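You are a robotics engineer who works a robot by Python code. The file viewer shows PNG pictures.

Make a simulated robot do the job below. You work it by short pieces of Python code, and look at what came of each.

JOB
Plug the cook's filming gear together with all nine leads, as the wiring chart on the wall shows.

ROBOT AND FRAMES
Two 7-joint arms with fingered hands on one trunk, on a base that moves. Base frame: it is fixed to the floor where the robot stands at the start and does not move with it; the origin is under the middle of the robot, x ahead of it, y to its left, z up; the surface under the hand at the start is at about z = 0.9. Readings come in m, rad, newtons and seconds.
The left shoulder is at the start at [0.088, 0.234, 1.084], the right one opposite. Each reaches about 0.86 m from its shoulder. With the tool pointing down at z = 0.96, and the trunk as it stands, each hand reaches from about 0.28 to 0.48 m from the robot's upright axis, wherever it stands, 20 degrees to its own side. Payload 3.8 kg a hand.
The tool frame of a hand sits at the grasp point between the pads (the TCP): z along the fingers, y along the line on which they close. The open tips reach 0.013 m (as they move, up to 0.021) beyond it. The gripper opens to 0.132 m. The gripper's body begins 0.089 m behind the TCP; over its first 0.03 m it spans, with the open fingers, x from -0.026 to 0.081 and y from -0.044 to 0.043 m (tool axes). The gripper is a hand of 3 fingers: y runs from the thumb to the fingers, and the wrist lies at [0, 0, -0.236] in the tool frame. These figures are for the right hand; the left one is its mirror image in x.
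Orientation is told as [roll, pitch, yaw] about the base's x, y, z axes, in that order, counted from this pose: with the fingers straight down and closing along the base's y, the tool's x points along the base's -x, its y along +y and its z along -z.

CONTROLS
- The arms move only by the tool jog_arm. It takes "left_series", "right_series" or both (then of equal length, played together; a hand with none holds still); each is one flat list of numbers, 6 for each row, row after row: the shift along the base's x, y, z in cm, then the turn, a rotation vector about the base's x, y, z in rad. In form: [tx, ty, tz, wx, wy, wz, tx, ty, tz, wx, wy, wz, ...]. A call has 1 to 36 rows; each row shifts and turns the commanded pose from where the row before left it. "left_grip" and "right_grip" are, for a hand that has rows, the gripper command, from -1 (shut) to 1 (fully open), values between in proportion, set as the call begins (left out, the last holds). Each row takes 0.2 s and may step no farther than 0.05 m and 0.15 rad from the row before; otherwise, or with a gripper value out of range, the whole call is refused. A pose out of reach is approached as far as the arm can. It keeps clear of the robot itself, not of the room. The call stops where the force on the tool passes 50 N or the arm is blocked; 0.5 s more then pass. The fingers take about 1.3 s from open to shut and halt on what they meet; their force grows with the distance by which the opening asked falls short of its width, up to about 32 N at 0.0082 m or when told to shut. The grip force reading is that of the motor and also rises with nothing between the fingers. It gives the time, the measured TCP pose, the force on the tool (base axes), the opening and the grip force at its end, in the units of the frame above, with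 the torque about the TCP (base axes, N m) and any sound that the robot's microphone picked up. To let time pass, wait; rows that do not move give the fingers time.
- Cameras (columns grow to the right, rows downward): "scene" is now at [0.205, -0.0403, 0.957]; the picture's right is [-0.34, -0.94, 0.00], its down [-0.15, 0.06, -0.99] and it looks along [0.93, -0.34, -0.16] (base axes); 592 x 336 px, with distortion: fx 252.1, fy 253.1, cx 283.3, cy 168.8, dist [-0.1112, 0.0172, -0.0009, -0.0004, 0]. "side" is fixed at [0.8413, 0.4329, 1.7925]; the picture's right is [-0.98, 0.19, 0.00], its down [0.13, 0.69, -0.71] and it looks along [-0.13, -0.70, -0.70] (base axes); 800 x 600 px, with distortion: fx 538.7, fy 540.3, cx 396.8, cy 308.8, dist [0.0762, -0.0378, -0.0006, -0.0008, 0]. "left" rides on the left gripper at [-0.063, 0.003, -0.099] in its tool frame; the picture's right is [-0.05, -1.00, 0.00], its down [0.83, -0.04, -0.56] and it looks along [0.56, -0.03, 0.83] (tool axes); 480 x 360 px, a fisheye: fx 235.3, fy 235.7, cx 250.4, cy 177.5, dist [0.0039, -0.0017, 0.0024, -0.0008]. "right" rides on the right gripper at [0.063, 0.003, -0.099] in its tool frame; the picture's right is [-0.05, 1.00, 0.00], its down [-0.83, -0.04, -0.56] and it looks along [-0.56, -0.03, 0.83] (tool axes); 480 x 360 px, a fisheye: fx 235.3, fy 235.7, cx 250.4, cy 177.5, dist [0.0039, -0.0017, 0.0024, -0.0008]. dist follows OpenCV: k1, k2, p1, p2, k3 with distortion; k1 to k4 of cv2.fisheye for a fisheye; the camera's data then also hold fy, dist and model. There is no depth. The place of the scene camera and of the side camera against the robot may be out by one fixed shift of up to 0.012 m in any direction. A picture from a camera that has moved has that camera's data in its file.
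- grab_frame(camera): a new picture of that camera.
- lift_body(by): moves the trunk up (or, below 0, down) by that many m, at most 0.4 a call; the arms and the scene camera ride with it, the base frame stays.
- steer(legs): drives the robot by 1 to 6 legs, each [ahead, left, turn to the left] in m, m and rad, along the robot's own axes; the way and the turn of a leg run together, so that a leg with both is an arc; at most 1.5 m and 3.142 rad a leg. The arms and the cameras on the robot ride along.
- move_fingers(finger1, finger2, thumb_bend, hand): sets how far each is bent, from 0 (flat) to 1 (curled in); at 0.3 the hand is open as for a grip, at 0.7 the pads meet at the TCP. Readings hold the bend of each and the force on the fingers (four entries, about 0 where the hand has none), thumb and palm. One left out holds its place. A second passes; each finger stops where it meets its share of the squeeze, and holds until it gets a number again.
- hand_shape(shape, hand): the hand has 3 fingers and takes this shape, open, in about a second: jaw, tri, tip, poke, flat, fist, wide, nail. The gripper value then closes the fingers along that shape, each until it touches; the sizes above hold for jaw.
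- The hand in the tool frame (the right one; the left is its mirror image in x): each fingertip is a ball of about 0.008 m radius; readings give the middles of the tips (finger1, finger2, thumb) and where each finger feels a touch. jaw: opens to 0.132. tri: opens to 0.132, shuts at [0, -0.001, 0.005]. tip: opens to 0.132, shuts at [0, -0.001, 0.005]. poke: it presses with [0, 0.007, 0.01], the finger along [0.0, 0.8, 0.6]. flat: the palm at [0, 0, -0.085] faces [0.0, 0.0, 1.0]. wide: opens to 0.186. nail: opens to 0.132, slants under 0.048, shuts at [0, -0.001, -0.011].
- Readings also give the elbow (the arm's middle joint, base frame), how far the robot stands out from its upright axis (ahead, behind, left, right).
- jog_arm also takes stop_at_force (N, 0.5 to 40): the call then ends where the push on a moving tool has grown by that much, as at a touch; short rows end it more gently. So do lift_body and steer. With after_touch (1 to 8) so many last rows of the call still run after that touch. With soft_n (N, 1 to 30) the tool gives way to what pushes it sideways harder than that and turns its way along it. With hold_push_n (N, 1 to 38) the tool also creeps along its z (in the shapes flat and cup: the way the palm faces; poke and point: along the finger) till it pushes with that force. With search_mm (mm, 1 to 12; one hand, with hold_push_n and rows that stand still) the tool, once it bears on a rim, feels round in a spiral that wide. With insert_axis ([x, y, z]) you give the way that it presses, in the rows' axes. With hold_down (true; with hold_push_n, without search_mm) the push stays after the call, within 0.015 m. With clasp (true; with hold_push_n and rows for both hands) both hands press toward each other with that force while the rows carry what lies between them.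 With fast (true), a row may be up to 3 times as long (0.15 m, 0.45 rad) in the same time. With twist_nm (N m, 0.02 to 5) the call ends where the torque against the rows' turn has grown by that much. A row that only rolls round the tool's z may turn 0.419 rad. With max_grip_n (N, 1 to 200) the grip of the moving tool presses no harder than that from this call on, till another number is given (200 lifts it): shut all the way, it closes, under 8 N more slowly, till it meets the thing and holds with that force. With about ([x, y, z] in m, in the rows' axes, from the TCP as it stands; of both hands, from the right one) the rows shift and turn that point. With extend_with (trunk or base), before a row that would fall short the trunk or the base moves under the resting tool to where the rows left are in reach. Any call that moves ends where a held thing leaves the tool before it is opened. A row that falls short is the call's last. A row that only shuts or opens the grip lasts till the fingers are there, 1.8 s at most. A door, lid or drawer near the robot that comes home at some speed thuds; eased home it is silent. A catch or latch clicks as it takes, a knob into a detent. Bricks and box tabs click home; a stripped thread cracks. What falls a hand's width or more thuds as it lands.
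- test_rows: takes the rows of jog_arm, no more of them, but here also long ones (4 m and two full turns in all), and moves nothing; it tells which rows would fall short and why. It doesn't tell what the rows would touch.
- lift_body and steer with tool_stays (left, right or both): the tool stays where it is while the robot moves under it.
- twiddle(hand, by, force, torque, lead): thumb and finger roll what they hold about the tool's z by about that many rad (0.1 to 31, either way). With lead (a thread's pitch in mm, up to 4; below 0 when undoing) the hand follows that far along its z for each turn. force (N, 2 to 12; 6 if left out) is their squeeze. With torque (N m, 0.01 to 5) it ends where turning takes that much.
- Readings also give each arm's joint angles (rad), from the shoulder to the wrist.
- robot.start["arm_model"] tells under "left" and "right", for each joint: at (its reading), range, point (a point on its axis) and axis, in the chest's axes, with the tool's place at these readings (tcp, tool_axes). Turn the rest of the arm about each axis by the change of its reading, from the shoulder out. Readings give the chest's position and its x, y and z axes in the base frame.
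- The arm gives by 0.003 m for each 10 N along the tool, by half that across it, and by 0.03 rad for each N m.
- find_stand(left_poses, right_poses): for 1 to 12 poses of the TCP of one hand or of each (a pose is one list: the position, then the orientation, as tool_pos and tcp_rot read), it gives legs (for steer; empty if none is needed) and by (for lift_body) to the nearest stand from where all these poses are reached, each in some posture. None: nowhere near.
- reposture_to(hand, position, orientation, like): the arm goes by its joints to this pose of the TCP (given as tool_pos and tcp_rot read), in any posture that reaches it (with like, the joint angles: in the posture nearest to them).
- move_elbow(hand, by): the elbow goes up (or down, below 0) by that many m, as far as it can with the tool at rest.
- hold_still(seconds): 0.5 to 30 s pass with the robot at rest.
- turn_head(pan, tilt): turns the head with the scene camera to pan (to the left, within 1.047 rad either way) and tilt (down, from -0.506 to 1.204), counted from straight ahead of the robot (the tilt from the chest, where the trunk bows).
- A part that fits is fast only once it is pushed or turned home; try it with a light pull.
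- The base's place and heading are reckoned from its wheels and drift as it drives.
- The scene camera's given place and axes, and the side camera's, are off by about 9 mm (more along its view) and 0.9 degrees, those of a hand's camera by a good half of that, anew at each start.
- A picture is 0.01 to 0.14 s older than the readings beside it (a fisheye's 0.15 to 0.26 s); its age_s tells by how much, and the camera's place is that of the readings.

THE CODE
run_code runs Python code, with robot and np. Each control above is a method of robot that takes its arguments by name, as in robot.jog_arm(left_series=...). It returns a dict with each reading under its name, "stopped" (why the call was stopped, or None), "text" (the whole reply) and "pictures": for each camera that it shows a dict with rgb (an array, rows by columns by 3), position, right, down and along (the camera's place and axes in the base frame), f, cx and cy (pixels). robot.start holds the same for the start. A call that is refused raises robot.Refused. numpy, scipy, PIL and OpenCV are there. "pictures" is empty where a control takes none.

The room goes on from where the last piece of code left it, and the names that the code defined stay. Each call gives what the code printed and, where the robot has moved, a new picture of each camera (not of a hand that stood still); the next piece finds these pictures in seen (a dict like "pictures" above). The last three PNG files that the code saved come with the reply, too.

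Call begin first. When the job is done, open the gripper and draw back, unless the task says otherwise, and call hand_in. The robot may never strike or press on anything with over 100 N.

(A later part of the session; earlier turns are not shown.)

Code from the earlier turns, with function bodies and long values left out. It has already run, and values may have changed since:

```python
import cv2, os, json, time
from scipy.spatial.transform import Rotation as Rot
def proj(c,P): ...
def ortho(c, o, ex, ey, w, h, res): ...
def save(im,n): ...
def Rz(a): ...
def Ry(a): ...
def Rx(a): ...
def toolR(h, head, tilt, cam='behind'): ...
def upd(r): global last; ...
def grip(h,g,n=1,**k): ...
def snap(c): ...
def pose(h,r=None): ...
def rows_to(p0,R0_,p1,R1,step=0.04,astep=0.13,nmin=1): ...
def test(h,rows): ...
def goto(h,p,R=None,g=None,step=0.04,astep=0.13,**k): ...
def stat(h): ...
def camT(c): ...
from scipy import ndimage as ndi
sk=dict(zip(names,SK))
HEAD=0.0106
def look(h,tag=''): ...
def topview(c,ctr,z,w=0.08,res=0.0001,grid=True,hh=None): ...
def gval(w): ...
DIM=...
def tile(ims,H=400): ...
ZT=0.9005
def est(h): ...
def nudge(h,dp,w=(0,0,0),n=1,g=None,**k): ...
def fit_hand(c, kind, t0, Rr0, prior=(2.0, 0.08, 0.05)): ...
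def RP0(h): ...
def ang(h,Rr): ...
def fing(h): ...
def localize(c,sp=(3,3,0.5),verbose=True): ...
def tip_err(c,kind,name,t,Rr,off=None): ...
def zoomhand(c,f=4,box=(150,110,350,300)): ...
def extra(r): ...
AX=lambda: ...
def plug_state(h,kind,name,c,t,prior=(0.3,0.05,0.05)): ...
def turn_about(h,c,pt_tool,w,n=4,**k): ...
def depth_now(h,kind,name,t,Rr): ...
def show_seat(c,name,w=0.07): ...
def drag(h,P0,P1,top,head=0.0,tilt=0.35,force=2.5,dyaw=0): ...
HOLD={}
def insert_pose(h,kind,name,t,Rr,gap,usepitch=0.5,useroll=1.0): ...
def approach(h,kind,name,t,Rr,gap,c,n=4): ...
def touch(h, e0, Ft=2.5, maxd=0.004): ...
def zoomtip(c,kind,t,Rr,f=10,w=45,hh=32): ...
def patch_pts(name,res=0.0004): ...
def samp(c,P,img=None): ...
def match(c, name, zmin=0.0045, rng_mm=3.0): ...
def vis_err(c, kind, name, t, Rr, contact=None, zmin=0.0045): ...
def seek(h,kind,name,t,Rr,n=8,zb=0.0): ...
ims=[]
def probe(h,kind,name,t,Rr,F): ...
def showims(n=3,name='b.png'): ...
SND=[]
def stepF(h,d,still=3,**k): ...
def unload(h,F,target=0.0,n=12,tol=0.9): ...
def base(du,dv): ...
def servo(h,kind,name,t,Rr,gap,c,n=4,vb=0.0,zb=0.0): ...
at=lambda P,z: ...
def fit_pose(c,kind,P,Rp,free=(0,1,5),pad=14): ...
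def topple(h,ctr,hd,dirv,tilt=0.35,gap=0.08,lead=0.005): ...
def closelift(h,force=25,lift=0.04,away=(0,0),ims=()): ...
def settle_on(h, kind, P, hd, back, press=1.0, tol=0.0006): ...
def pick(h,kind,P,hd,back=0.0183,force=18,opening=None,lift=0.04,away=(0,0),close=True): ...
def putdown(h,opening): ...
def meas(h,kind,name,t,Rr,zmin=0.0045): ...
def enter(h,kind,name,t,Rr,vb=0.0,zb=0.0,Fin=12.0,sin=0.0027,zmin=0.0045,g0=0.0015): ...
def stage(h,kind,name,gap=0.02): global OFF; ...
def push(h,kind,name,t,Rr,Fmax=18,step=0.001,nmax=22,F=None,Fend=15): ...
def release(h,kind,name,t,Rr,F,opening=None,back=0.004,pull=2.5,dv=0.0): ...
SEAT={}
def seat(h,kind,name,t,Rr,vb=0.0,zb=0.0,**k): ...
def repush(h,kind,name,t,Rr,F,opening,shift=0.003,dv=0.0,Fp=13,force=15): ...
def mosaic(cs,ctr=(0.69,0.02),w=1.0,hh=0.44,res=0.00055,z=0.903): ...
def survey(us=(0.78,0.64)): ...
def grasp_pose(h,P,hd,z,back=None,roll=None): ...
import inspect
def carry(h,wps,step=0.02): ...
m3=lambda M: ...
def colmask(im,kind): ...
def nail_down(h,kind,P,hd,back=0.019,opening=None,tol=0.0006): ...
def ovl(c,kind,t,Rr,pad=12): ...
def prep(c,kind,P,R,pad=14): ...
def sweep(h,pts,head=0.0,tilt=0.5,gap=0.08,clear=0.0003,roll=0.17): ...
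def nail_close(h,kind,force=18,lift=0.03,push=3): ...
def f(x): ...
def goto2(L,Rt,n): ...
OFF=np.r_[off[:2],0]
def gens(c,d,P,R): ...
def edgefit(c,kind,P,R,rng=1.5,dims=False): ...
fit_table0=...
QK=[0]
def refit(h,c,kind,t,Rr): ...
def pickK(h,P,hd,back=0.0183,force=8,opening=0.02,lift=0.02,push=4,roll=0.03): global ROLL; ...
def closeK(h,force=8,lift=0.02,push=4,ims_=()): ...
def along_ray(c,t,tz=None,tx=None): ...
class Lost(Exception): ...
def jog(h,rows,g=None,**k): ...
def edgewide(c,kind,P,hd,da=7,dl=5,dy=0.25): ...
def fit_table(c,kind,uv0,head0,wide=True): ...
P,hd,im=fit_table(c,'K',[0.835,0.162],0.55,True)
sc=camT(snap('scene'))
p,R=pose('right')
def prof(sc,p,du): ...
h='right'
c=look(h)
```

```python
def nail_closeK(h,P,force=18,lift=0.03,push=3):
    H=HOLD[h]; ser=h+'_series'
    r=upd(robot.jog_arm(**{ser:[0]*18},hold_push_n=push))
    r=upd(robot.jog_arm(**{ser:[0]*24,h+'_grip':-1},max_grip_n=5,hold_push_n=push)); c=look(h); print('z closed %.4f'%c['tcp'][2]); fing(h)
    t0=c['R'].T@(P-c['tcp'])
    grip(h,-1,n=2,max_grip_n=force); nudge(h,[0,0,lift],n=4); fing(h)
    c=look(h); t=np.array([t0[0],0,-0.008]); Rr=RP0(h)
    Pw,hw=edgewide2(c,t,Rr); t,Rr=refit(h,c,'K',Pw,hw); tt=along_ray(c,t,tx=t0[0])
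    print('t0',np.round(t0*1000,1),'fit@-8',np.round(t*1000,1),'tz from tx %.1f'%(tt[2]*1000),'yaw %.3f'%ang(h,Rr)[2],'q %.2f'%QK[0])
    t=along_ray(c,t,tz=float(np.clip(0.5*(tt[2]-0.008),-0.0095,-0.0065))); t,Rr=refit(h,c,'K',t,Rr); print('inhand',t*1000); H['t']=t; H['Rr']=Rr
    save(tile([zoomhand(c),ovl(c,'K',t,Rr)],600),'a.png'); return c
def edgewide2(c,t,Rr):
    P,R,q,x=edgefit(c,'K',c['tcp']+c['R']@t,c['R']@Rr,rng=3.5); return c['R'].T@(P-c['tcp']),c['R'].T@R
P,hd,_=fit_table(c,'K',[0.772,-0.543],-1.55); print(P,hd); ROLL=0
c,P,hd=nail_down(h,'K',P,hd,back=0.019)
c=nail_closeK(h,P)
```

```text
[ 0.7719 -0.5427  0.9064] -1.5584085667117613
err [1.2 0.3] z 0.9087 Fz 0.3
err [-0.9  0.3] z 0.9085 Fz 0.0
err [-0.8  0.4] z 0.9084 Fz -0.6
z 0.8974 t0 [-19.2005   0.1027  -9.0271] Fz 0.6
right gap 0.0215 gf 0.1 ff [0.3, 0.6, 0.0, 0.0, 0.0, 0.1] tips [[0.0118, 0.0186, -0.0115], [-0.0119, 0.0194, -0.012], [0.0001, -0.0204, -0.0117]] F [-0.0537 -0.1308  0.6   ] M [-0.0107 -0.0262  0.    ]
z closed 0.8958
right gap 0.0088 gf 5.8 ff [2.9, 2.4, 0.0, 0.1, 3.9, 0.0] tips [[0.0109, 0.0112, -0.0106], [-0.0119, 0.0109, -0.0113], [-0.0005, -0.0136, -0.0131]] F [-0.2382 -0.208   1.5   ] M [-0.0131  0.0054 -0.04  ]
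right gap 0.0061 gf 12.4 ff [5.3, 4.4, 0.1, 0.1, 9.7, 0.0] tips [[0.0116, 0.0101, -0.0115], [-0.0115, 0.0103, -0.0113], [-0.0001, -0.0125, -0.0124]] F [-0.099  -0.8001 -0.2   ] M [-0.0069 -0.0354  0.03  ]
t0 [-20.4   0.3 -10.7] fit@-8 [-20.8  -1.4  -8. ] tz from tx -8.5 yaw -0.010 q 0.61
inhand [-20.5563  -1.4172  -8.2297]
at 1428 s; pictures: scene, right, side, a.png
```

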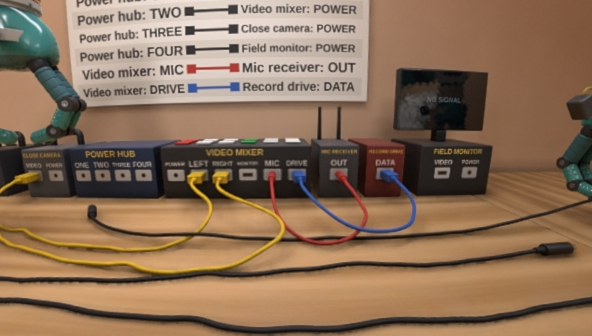

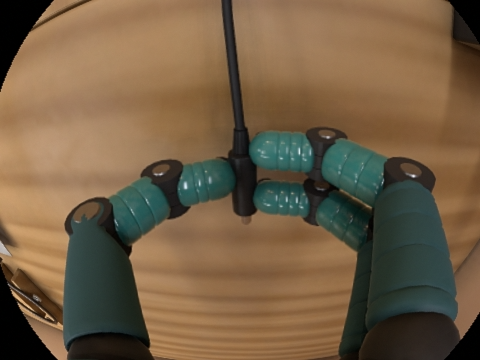

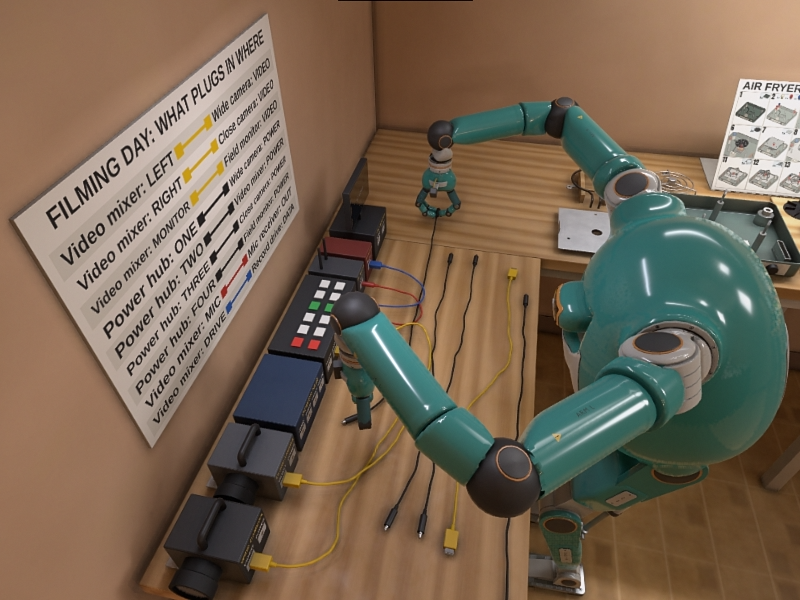

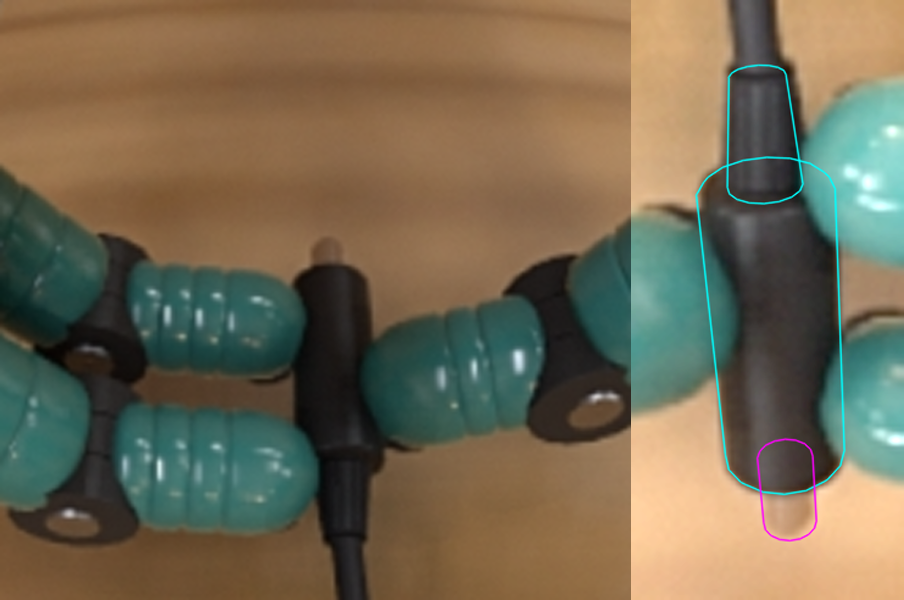

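```python
def stageK(h,name,roll=0.0,pitch=0.0):
    global SROLL,SPITCH
    SROLL,SPITCH=roll,pitch
    H=HOLD[h]; c=look(h); t,Rr=refit(h,c,'K',H['t'],H['Rr']); print('before',np.round(t*1000,1),'yaw %.3f q %.2f'%(ang(h,Rr)[2],QK[0])); H['t']=t; H['Rr']=Rr; i1=ovl(c,'K',t,Rr)
    t,Rr=stage(h,'K',name)
    c,t2,Rr2,e0,s,q=meas(h,'K',name,t,Rr); print('e',np.round(e0*1000,1),'s %.1f q %.2f qk %.2f'%(s*1000,q,QK[0]),np.round((t2-t)*1000,1))
    save(tile([zoomhand(c),i1,ovl(c,'K',t2,Rr2),zoomtip(c,'K',t,Rr,5)],520),'a.png'); fing(h); return t,Rr
SROLL=SPITCH=0.0
def insert_pose(h,kind,name,t,Rr,gap,usepitch=0.5,useroll=1.0):
    a=ang(h,Rr); Rp=RP0(h)@Rot.from_euler('xyz',[0 if DIM[kind]['round'] else a[0]*useroll,a[1]*usepitch,a[2]]).as_matrix()
    R=Rz(HEAD)@(Ry(SPITCH)@Rx(SROLL) if DIM[kind]['round'] else np.eye(3))@Rp.T
    tip=t+Rr[:,0]*DIM[kind]['tl']
    return sk[name]-OFF-gap*Rz(HEAD)[:,0]-R@tip,R
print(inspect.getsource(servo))
carry(h,[(0.79,-0.49,0.94,-1.0),(0.81,-0.45,0.94,-0.45),(0.825,-0.412,0.935,0.0)]); fing(h)
t,Rr=stageK(h,'FP')
```

```text
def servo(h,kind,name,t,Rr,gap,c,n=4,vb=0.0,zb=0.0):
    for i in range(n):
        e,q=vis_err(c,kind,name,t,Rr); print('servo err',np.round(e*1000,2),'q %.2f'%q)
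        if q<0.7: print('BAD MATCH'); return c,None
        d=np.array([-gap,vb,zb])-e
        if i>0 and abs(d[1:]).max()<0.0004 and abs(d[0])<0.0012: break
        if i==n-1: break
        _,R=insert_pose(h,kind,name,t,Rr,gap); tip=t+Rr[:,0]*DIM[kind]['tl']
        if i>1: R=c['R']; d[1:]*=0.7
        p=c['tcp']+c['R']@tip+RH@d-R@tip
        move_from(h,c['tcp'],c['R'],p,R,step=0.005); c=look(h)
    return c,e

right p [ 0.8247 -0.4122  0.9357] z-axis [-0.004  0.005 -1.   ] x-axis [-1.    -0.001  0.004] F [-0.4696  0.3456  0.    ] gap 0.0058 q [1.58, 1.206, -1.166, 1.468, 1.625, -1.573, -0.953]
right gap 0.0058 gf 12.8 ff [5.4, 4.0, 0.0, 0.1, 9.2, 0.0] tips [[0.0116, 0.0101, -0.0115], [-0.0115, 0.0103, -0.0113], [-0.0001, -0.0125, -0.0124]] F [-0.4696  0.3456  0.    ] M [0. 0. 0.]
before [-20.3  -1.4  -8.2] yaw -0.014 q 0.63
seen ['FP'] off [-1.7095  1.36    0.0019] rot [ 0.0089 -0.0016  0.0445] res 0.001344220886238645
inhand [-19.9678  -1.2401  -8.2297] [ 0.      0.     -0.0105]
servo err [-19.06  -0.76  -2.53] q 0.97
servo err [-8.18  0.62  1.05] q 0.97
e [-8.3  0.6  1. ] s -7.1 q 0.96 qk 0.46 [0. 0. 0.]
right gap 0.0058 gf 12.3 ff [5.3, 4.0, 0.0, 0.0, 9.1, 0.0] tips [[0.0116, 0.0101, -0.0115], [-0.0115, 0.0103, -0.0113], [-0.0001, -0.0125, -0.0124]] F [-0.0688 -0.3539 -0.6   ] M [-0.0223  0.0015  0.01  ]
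at 1436 s; pictures: scene, right, side, a.png
```

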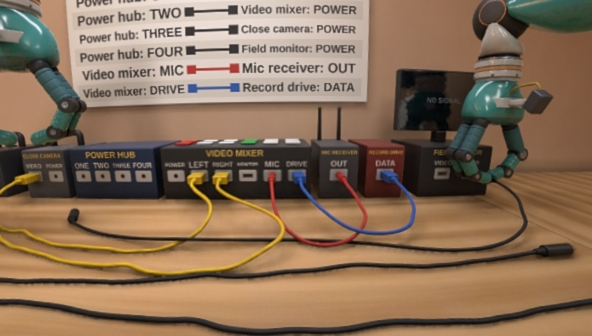

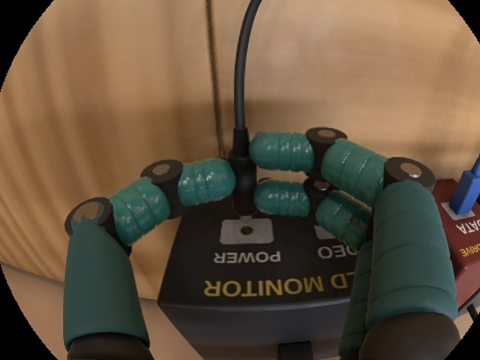

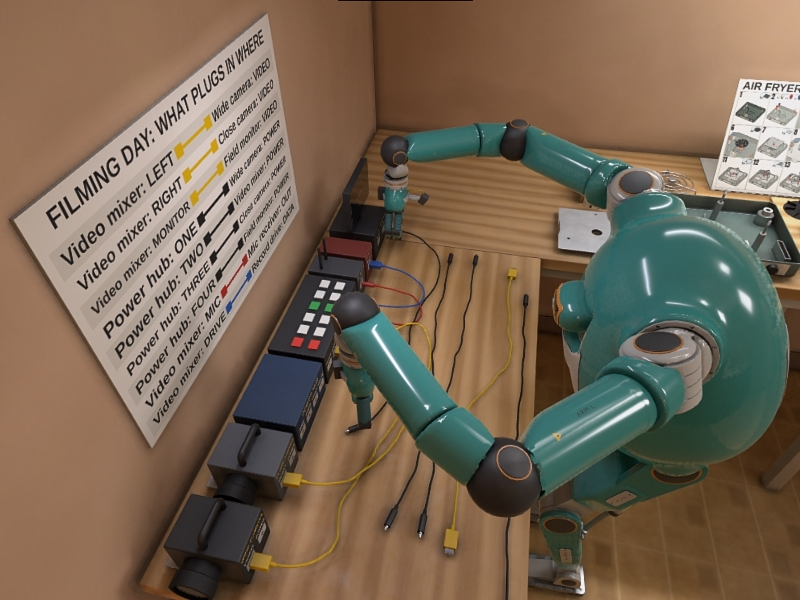

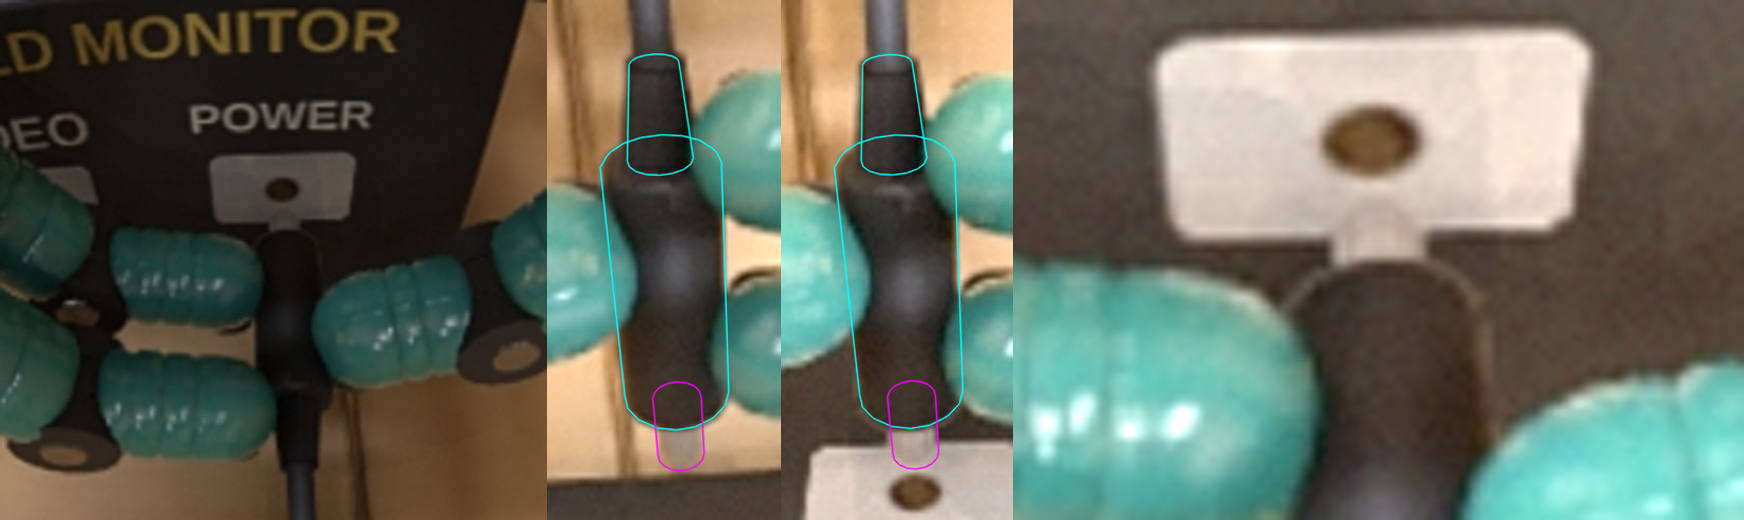

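```python
def seatK(h,name,t,Rr,zb=0.0,vb=0.0):
    ims.clear(); SND.clear(); ok,F=enter(h,'K',name,t,Rr,vb=vb,zb=zb,Fin=7.0,sin=0.0035); print('entered',ok); ims[:]=ims[-8:]; showims(4); fing(h)
    if ok:
        grip(h,-1,max_grip_n=20); F=push(h,'K',name,t,Rr,Fmax=16.5,Fend=12,nmax=20)
    c,t2,Rr2,e0,s,q=meas(h,'K',name,t,Rr,0.0085); print('after: e',np.round(e0*1000,1),'s %.1f q %.2f qk %.2f'%(s*1000,q,QK[0]),np.round((t2-t)*1000,1),SND); save(tile([zoomhand(c),ovl(c,'K',t2,Rr2)],600),'a.png'); fing(h)
    return t2,Rr2,F
t2,Rr2,F=seatK(h,'FP',t,Rr)
```

```text
free F [-0.1  0.2 -0.2] e [-8.3  0.6  1. ] s -7.0 q 0.96 slip [ 0. -0.] yaw -0.01
free F [-0.1 -0.2 -0.2] e [-2.2  0.7  2. ] s 0.0 q 0.96 slip [-0.3  0.1] yaw -0.01
free F [-0.   0.4  0.1] e [-1.4  0.5  0.4] s -1.0 q 0.95 slip [-0.3  0.1] yaw -0.01
free F [ 0.2  0.1 -0.3] e [-0.1  0.3 -1.8] s -2.2 q 0.95 slip [-0.3  0. ] yaw -0.01
free F [-0.2 -0.4 -0.1] e [-1.9  0.5  0.1] s -1.7 q 0.95 slip [-0.3  0.1] yaw -0.01
free F [-0.1 -0.3 -0.1] e [-0.2  0.3 -0.2] s -0.4 q 0.95 slip [-0.3  0.1] yaw -0.01
cont F [-0.8  0.  -0. ] e [0.  0.4 0. ] s 0.0 q 0.96 slip [0.  0.1] yaw -0.01
cont F [-1.5  0.2 -0.1] e [ 0.9  0.4 -0.3] s 0.6 q 0.96 slip [0.1 0.1] yaw -0.00
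cont F [-2.4  0.6 -0.4] e [0.9 0.4 0.4] s 1.3 q 0.95 slip [-0.   0.1] yaw -0.00
cont F [-4.   0.6 -0.2] e [ 2.3  0.4 -0.3] s 2.0 q 0.95 slip [0.1 0.3] yaw 0.01
cont F [-5.1  0.7 -0.1] e [2.8 0.4 0. ] s 2.8 q 0.94 slip [0.2 0.3] yaw 0.01
cont F [-4.8  0.8  0.2] e [2.9 0.4 0. ] s 2.9 q 0.94 slip [0.2 0.3] yaw 0.01
cont F [-6.6  0.1  0.4] e [ 3.5  0.4 -0.1] s 3.4 q 0.94 slip [0.4 0.1] yaw 0.00
cont F [-7.8  0.9  0. ] e [ 4.3  0.3 -0.4] s 3.8 q 0.93 slip [0.5 0.4] yaw 0.02
entered True
right gap 0.0047 gf 17.7 ff [9.3, 7.1, 0.0, 0.1, 14.1, 0.0] tips [[0.0115, 0.0093, -0.011], [-0.0115, 0.0103, -0.0113], [0.0004, -0.0119, -0.012]] F [-8.0012  0.9903  0.8   ] M [-0.0376 -0.0916 -0.03  ]
tip [ 4.6  0.5 -0.2] F [-8.4  0.3  0.3] M [ 0.   -0.14  0.03] ff [10.2, 7.4] 15.7
tip [ 5.1  1.1 -1. ] F [-9.7  0.8  0.1] M [-0.03 -0.07 -0.02] ff [10.5, 7.2] 15.8
tip [6.2 0.4 0.8] F [-12.    0.8   0.6] M [-0.01 -0.12  0.02] ff [10.3, 8.2] 15.5
tip [7.5 0.8 1.3] F [-8.5  0.7 -0.1] M [ 0.03 -0.1   0.01] ff [10.2, 7.5] 15.3
    ['heard: snap']
tip [8.9 0.9 0.6] F [-9.6  0.4  0. ] M [ 0.03 -0.12  0.04] ff [10.3, 8.1] 15.4
tip [ 9.2 -0.  -0.8] F [-10.6   1.4  -0.3] M [-0.02 -0.19  0.12] ff [10.1, 10.4] 15.0
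tip [ 9.5  0.1 -0.8] F [-13.9   2.1  -0.5] M [-0.03 -0.24  0.13] ff [10.5, 11.1] 14.9
after: e [ 9.3  0.3 -0.1] s 9.2 q 0.94 qk 0.55 [ 1.   0.6 -0. ] ['heard: snap']
right gap 0.0049 gf 20.1 ff [10.5, 11.1, 0.0, 0.1, 14.9, 0.0] tips [[0.0115, 0.0093, -0.011], [-0.0115, 0.0103, -0.0113], [0.0004, -0.0119, -0.012]] F [-14.1488   2.2137  -0.1   ] M [-0.0097 -0.21    0.15  ]
at 1460 s; pictures: scene, right, side, b.png, a.png
```

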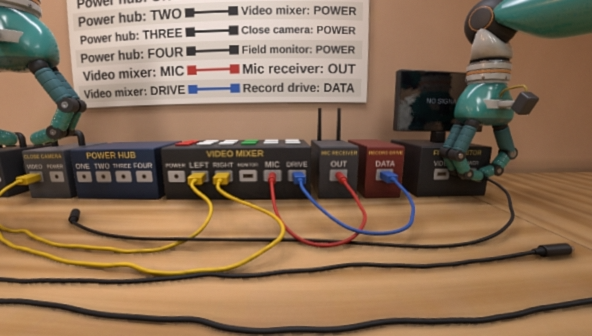

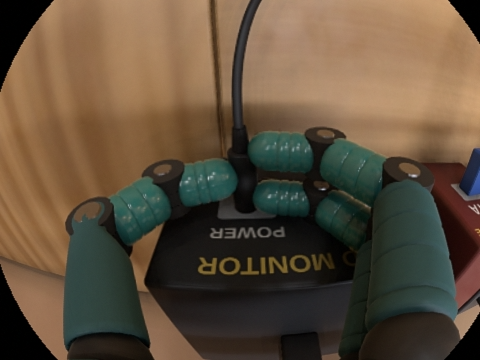

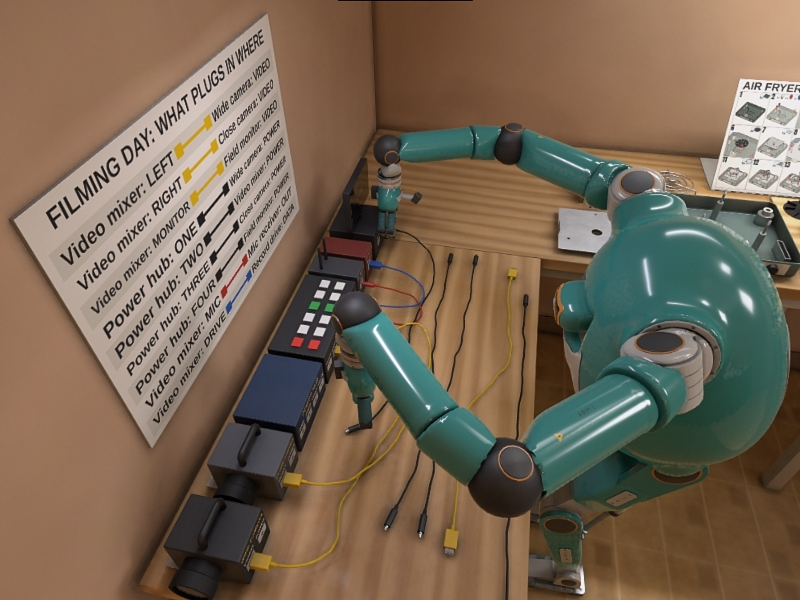

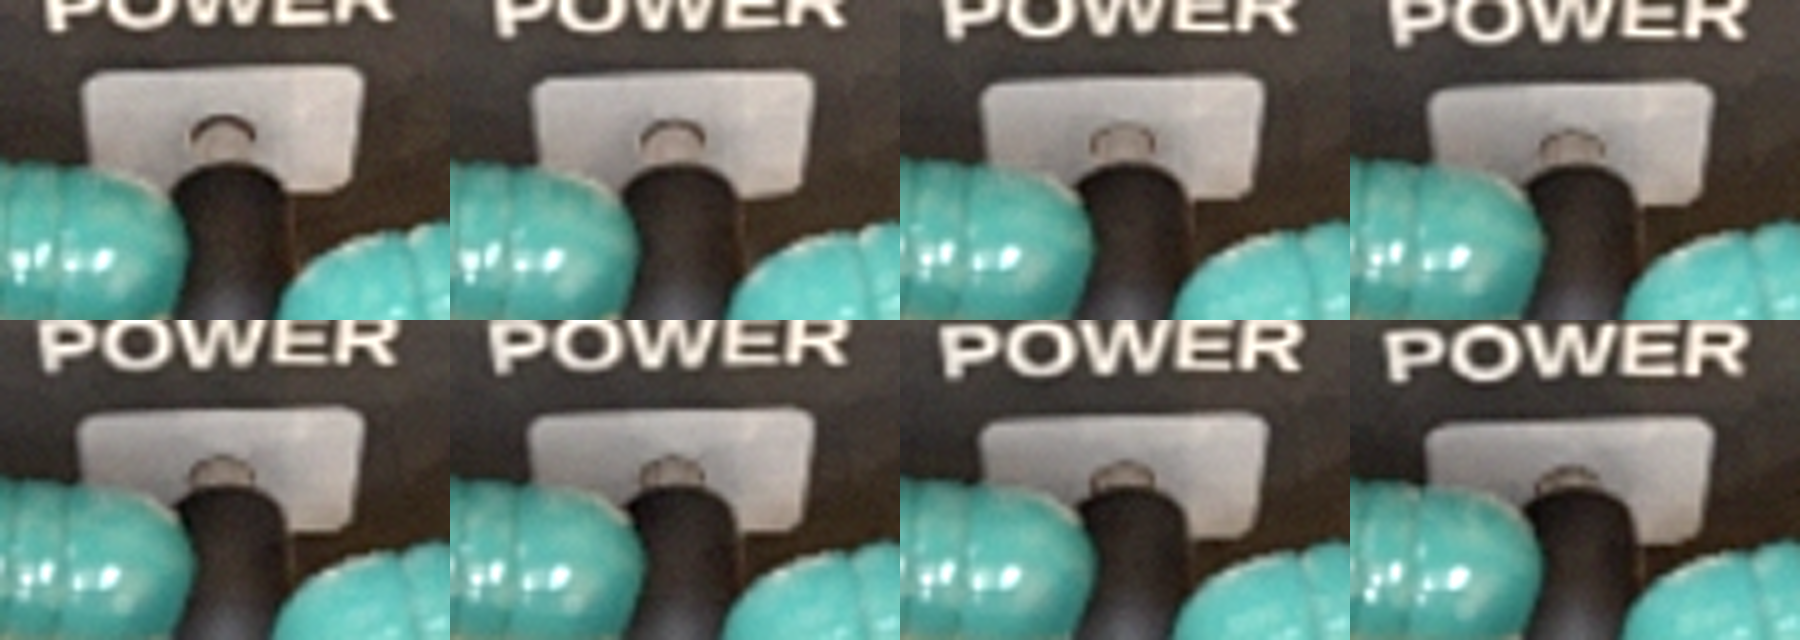

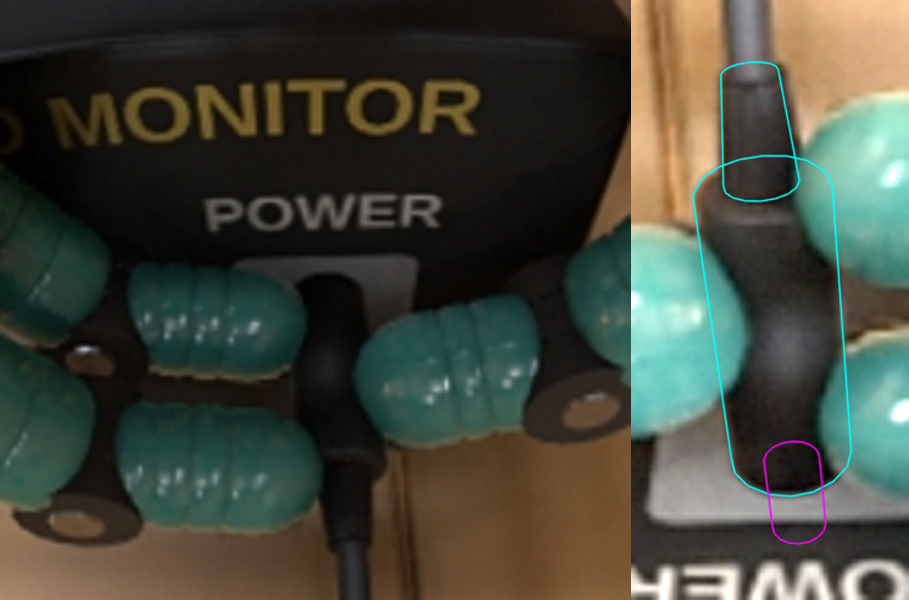

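```python
def releaseK(h,name,t,Rr,F,opening=0.0175,pull=2.5):
    F=unload(h,F,pull); c,t2,Rr2,e0,s,q=meas(h,'K',name,t,Rr,0.0085); print('pulled: s %.1f'%(s*1000)); F=unload(h,F,0)
    grip(h,gval(opening)); fing(h)
    c,t2,Rr2,e0,s,q=meas(h,'K',name,t,Rr,0.0085); print('released: e',np.round(e0*1000,1),'s %.1f'%(s*1000),'q %.2f'%q); SEAT[name]=s
    im=zoomhand(c); up_=-c['R'][:,2]
    r=nudge(h,up_*0.016+[-0.003,0,0],n=6,stop_at_force=6)
    r=nudge(h,[-0.005,0,0.02],n=4,stop_at_force=6); goto(h,pose(h)[0]+[-0.04,0,0.06]); return im
im=releaseK(h,'FP',t2,Rr2,F,opening=0.02); save(im,'b.png')
goto(h,[0.66,-0.37,1.0],toolR(h,-1.57,0),g=gval(0.03)); c=look(h)
P,hd,_=fit_table(c,'K',[0.643,-0.396],-1.57); print(P,hd)
save(topview(c,[0.67,-0.38],ZT+0.006,w=0.16,res=0.0003,hh=0.2),'c.png')
```

```text
unloaded F [2.6 0.6 0.1]
pulled: s 9.2
unloaded F [ 0.7 -0.7  1. ]
right gap 0.0201 gf 0.0 ff [0.0, 0.3, 0.0, 0.0, 0.0, 0.0] tips [[0.0122, 0.018, -0.011], [-0.0113, 0.0183, -0.0107], [0.0002, -0.0197, -0.0124]] F [-0.4008  0.6995  0.3   ] M [ 0.0169 -0.0146  0.01  ]
released: e [ 9.6 -0.  -1.2] s 8.3 q 0.95
[ 0.6436 -0.3927  0.9064] -1.5770470363245541
at 1474 s; pictures: scene, right, side, b.png, c.png
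```

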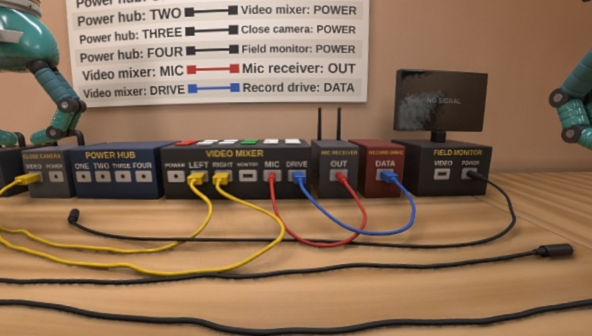

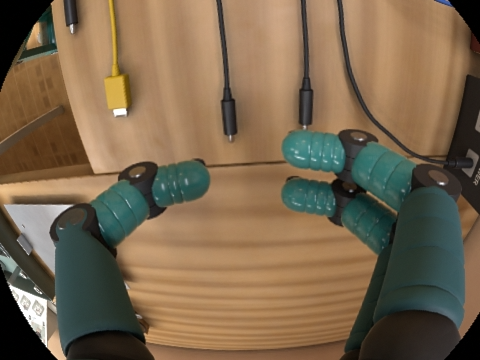

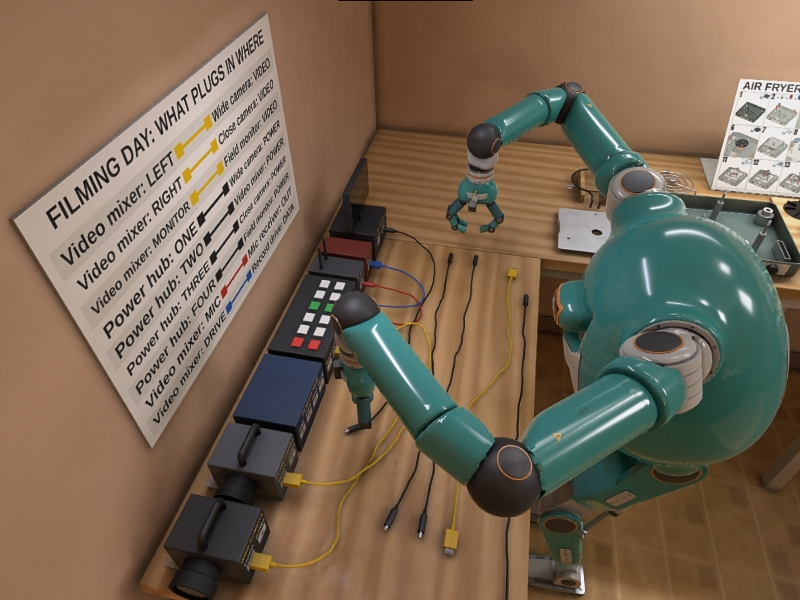

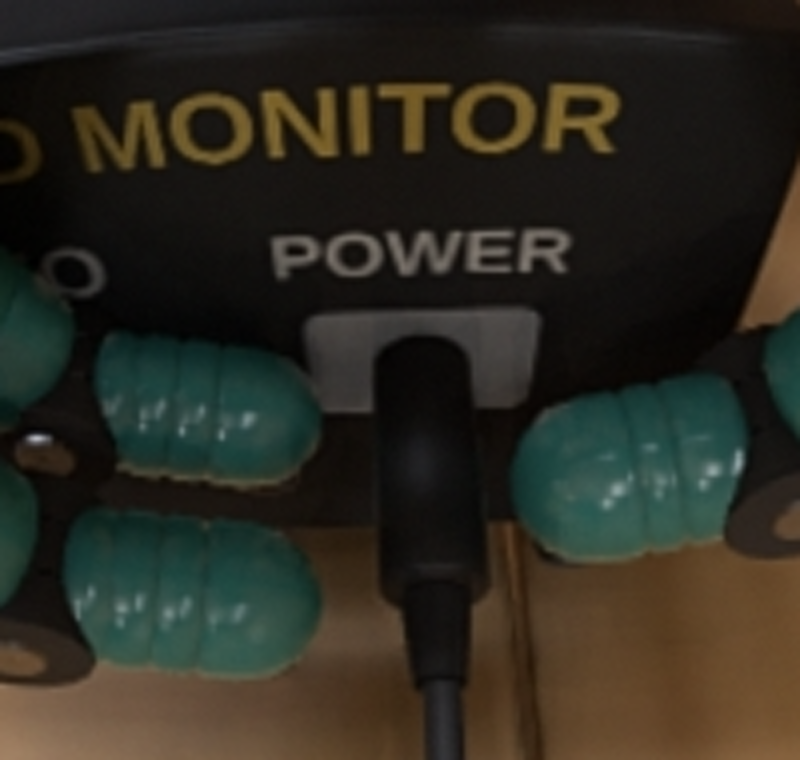

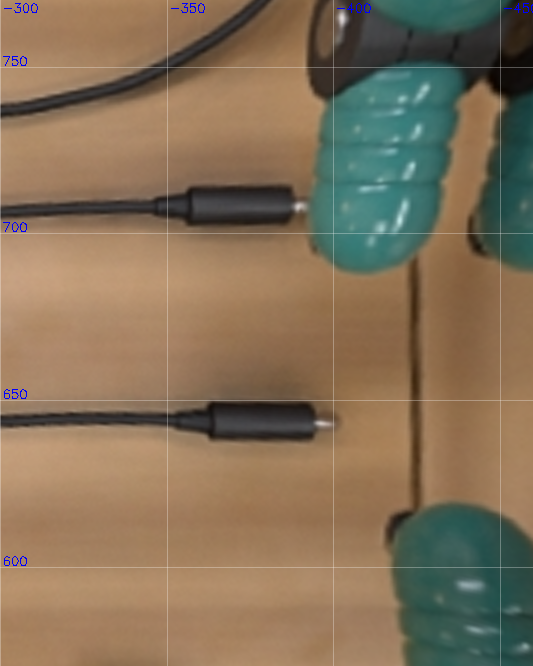

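```python
goto('left',[0.70,0.17,1.05],toolR('left',0,0))
P,hd,_=fit_table(c,'K',[0.708,-0.386],-1.59); print(P,hd)
c,P,hd=nail_down(h,'K',P,hd,back=0.019,opening=0.019)
assert c['tcp'][2]<0.9
c=nail_closeK(h,P)
```

```text
[ 0.7086 -0.3862  0.9064] -1.5604189884596855
err [1.1 0.2] z 0.9076 Fz 0.9
err [0.1 0.2] z 0.9078 Fz -0.2
z 0.8966 t0 [-18.243    0.1758  -9.7957] Fz 1.4
right gap 0.0182 gf 0.0 ff [1.2, 1.0, 0.0, 0.0, 0.2, 0.0] tips [[0.0122, 0.0172, -0.0112], [-0.0124, 0.0172, -0.0112], [0.0, -0.019, -0.0117]] F [ 0.6156 -0.1762  1.4   ] M [-0.0015 -0.0223 -0.01  ]
z closed 0.8968
right gap 0.0083 gf 4.5 ff [3.2, 3.0, 0.0, 0.0, 4.1, 0.0] tips [[0.0115, 0.0117, -0.0102], [-0.0124, 0.0118, -0.0106], [-0.0004, -0.0135, -0.0116]] F [1.5919 0.3404 3.4   ] M [ 0.0023 -0.0315  0.    ]
right gap 0.0066 gf 18.0 ff [7.3, 7.2, 0.0, 0.0, 14.4, 0.0] tips [[0.0115, 0.0117, -0.0102], [-0.0115, 0.0109, -0.0111], [-0.0003, -0.0118, -0.0134]] F [-0.9075 -0.1626  0.4   ] M [ 0.0223 -0.0015  0.02  ]
t0 [-18.4   0.3  -9.6] fit@-8 [-19.8  -0.7  -8. ] tz from tx -9.9 yaw 0.002 q 0.55
inhand [-18.9675  -0.7292  -8.9633]
at 1489 s; pictures: scene, right, left, side, a.png
```

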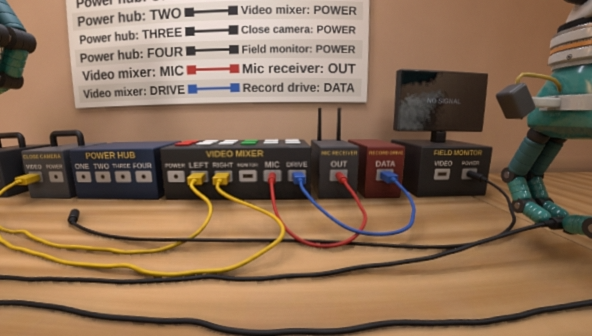

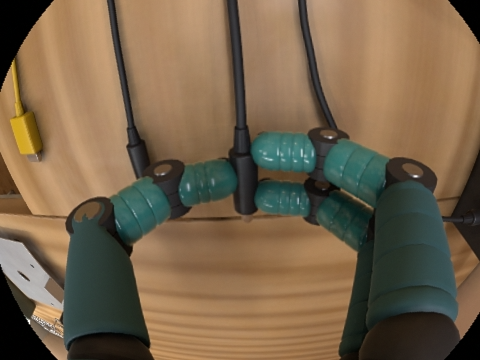

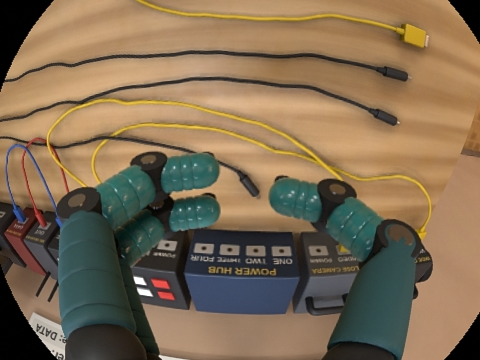

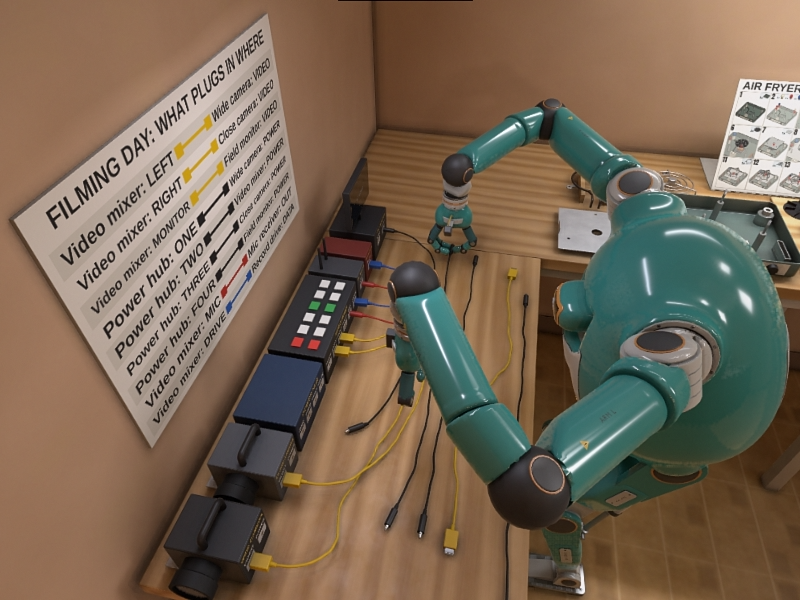

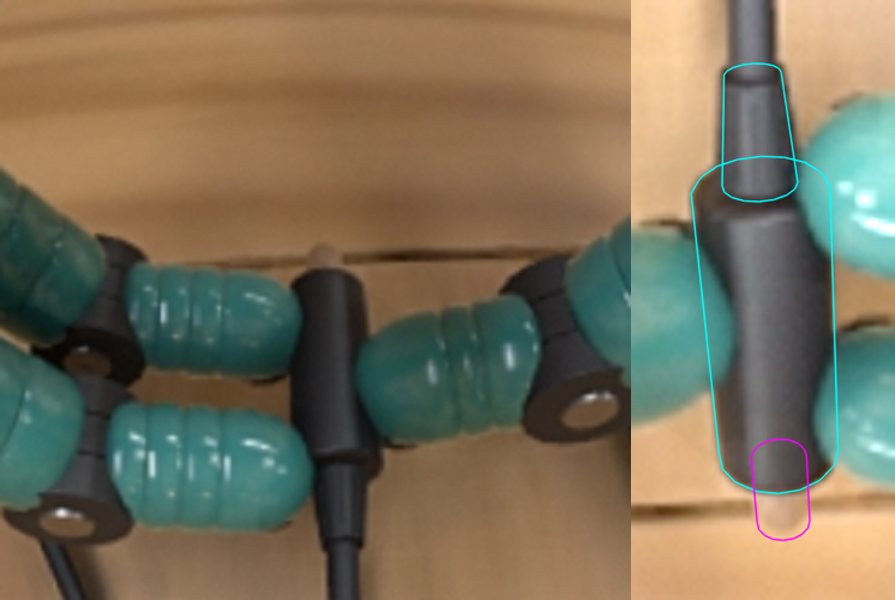

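```python
carry(h,[(0.74,-0.35,0.98,-1.0),(0.79,-0.32,1.0,-0.3),(0.81,-0.25,1.0,0.2),(0.81,-0.19,1.0,0.3)]); fing(h)
base(0,0.13); s1=snap('side')['rgb']; base(0,0.125); fing(h); stat(h)
save(s1[150:600,150:650],'b.png')
```

```text
right p [ 0.8091 -0.1892  0.9994] z-axis [ 0.0028 -0.0023 -1.    ] x-axis [-0.9544 -0.2984 -0.002 ] F [ 0.1929 -0.4613  0.2   ] gap 0.0064 q [1.824, 0.778, -1.164, 1.435, 1.639, -1.71, -0.812]
right gap 0.0064 gf 18.2 ff [7.8, 7.3, 0.1, 0.0, 15.2, 0.1] tips [[0.0116, 0.0098, -0.0115], [-0.0115, 0.0109, -0.0111], [-0.0003, -0.0118, -0.0134]] F [ 0.1929 -0.4613  0.2   ] M [0.0185 0.0077 0.01  ]
base None [0.2737 0.0273 0.    ] -0.398
base None [0.2736 0.1552 0.    ] -0.399
right gap 0.0063 gf 17.9 ff [7.2, 7.3, 0.0, 0.0, 14.6, 0.0] tips [[0.0129, 0.0111, -0.0111], [-0.0115, 0.0109, -0.0111], [-0.0003, -0.0118, -0.0134]] F [-0.2466  0.3305 -0.4   ] M [ 0.0092  0.0039 -0.02  ]
right p [0.81   0.0723 0.9987] z-axis [ 0.0028 -0.0023 -1.    ] x-axis [-0.955  -0.2965 -0.002 ] F [-0.2466  0.3305 -0.4   ] gap 0.0063 q [1.85, 0.791, -1.192, 1.44, 1.662, -1.693, -0.808]
at 1499 s; pictures: scene, right, left, side, b.png
```

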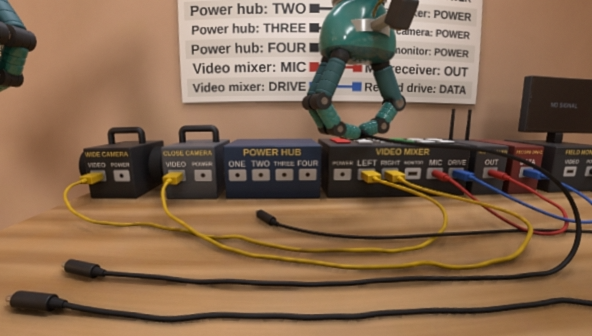

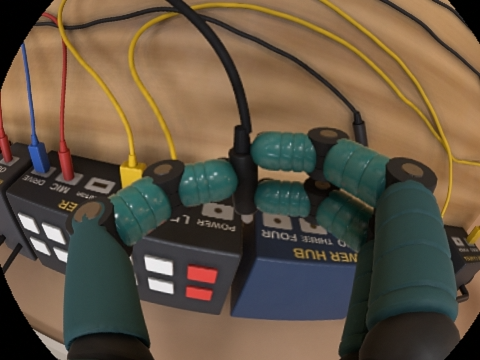

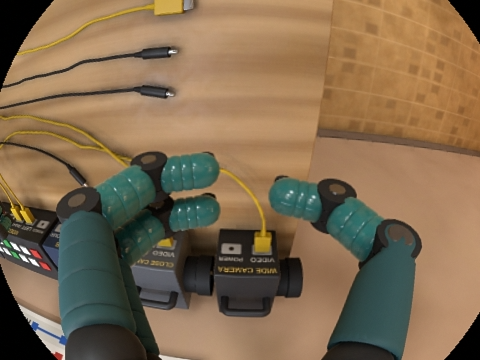

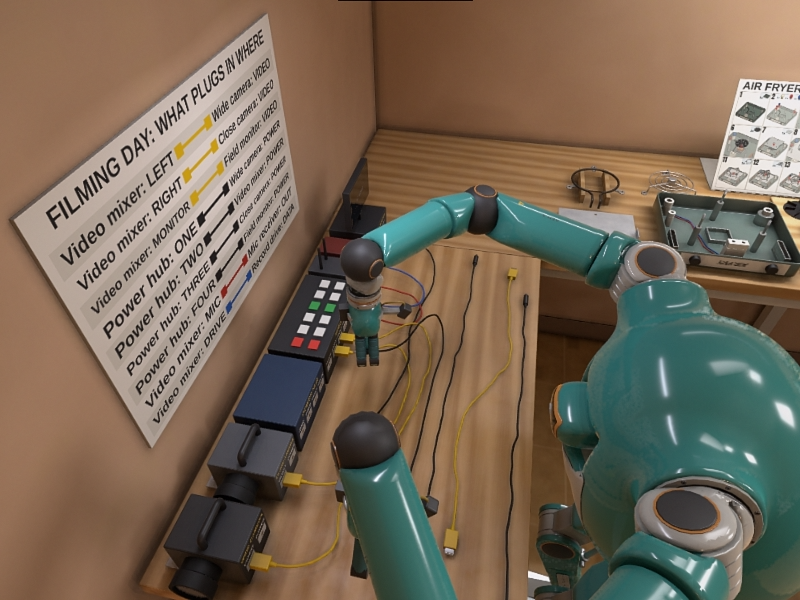

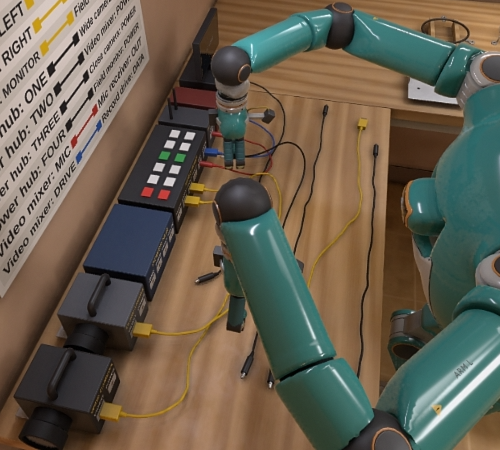

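```python
SROLL,SPITCH=-0.31,0.0; H=HOLD[h]
p,R=insert_pose(h,'K','MP',H['t'],H['Rr'],-0.012); p0,R0_=pose(h); print(p)
print(test(h,rows_to(p0,R0_,p,R,step=0.02)))
p,R=insert_pose(h,'K','MP',H['t'],H['Rr'],0.035); goto(h,p+[0,0,0.025],R,step=0.02); c=look(h); off=localize(c)
if off is not None: OFF=np.r_[off[:2],0]
t,Rr=stageK(h,'MP',roll=-0.31)
```

```text
[0.8791 0.0612 0.9313]
{'stopped': None, 'text': 'every row is in reach\nright fingertips at the last pose, as now bent (base frame): [[0.828, -0.266, 0.939], [0.85, -0.275, 0.939], [0.831, -0.291, 0.947]]', 'every row is in reach': '', 'right fingertips at the last pose, as now bent (base frame)': [[0.828, -0.266, 0.939], [0.85, -0.275, 0.939], [0.831, -0.291, 0.947]], 'pictures': {}}
before [-18.6  -0.4  -9. ] yaw -0.002 q 0.47
seen ['MP'] off [-2.2501  0.7895 -0.0136] rot [-0.0034  0.0103 -0.0323] res 0.0011481302399545257
inhand [-18.6215  -0.5314  -8.9633] [ 0.      0.     -0.0051]
servo err [-21.26  -1.56  -0.88] q 0.96
servo err [-4.18 -1.23 -0.07] q 0.93
e [-3.8 -1.4 -0. ] s -3.9 q 0.93 qk 0.37 [-0.3 -0.1 -0. ]
right gap 0.0063 gf 18.3 ff [7.1, 7.1, 0.0, 0.0, 14.4, 0.0] tips [[0.0129, 0.0111, -0.0111], [-0.0118, 0.0104, -0.011], [-0.0003, -0.0118, -0.0134]] F [-0.5703  0.8455  0.7   ] M [0.0107 0.0262 0.01  ]
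at 1505 s; pictures: scene, right, side, a.png
```

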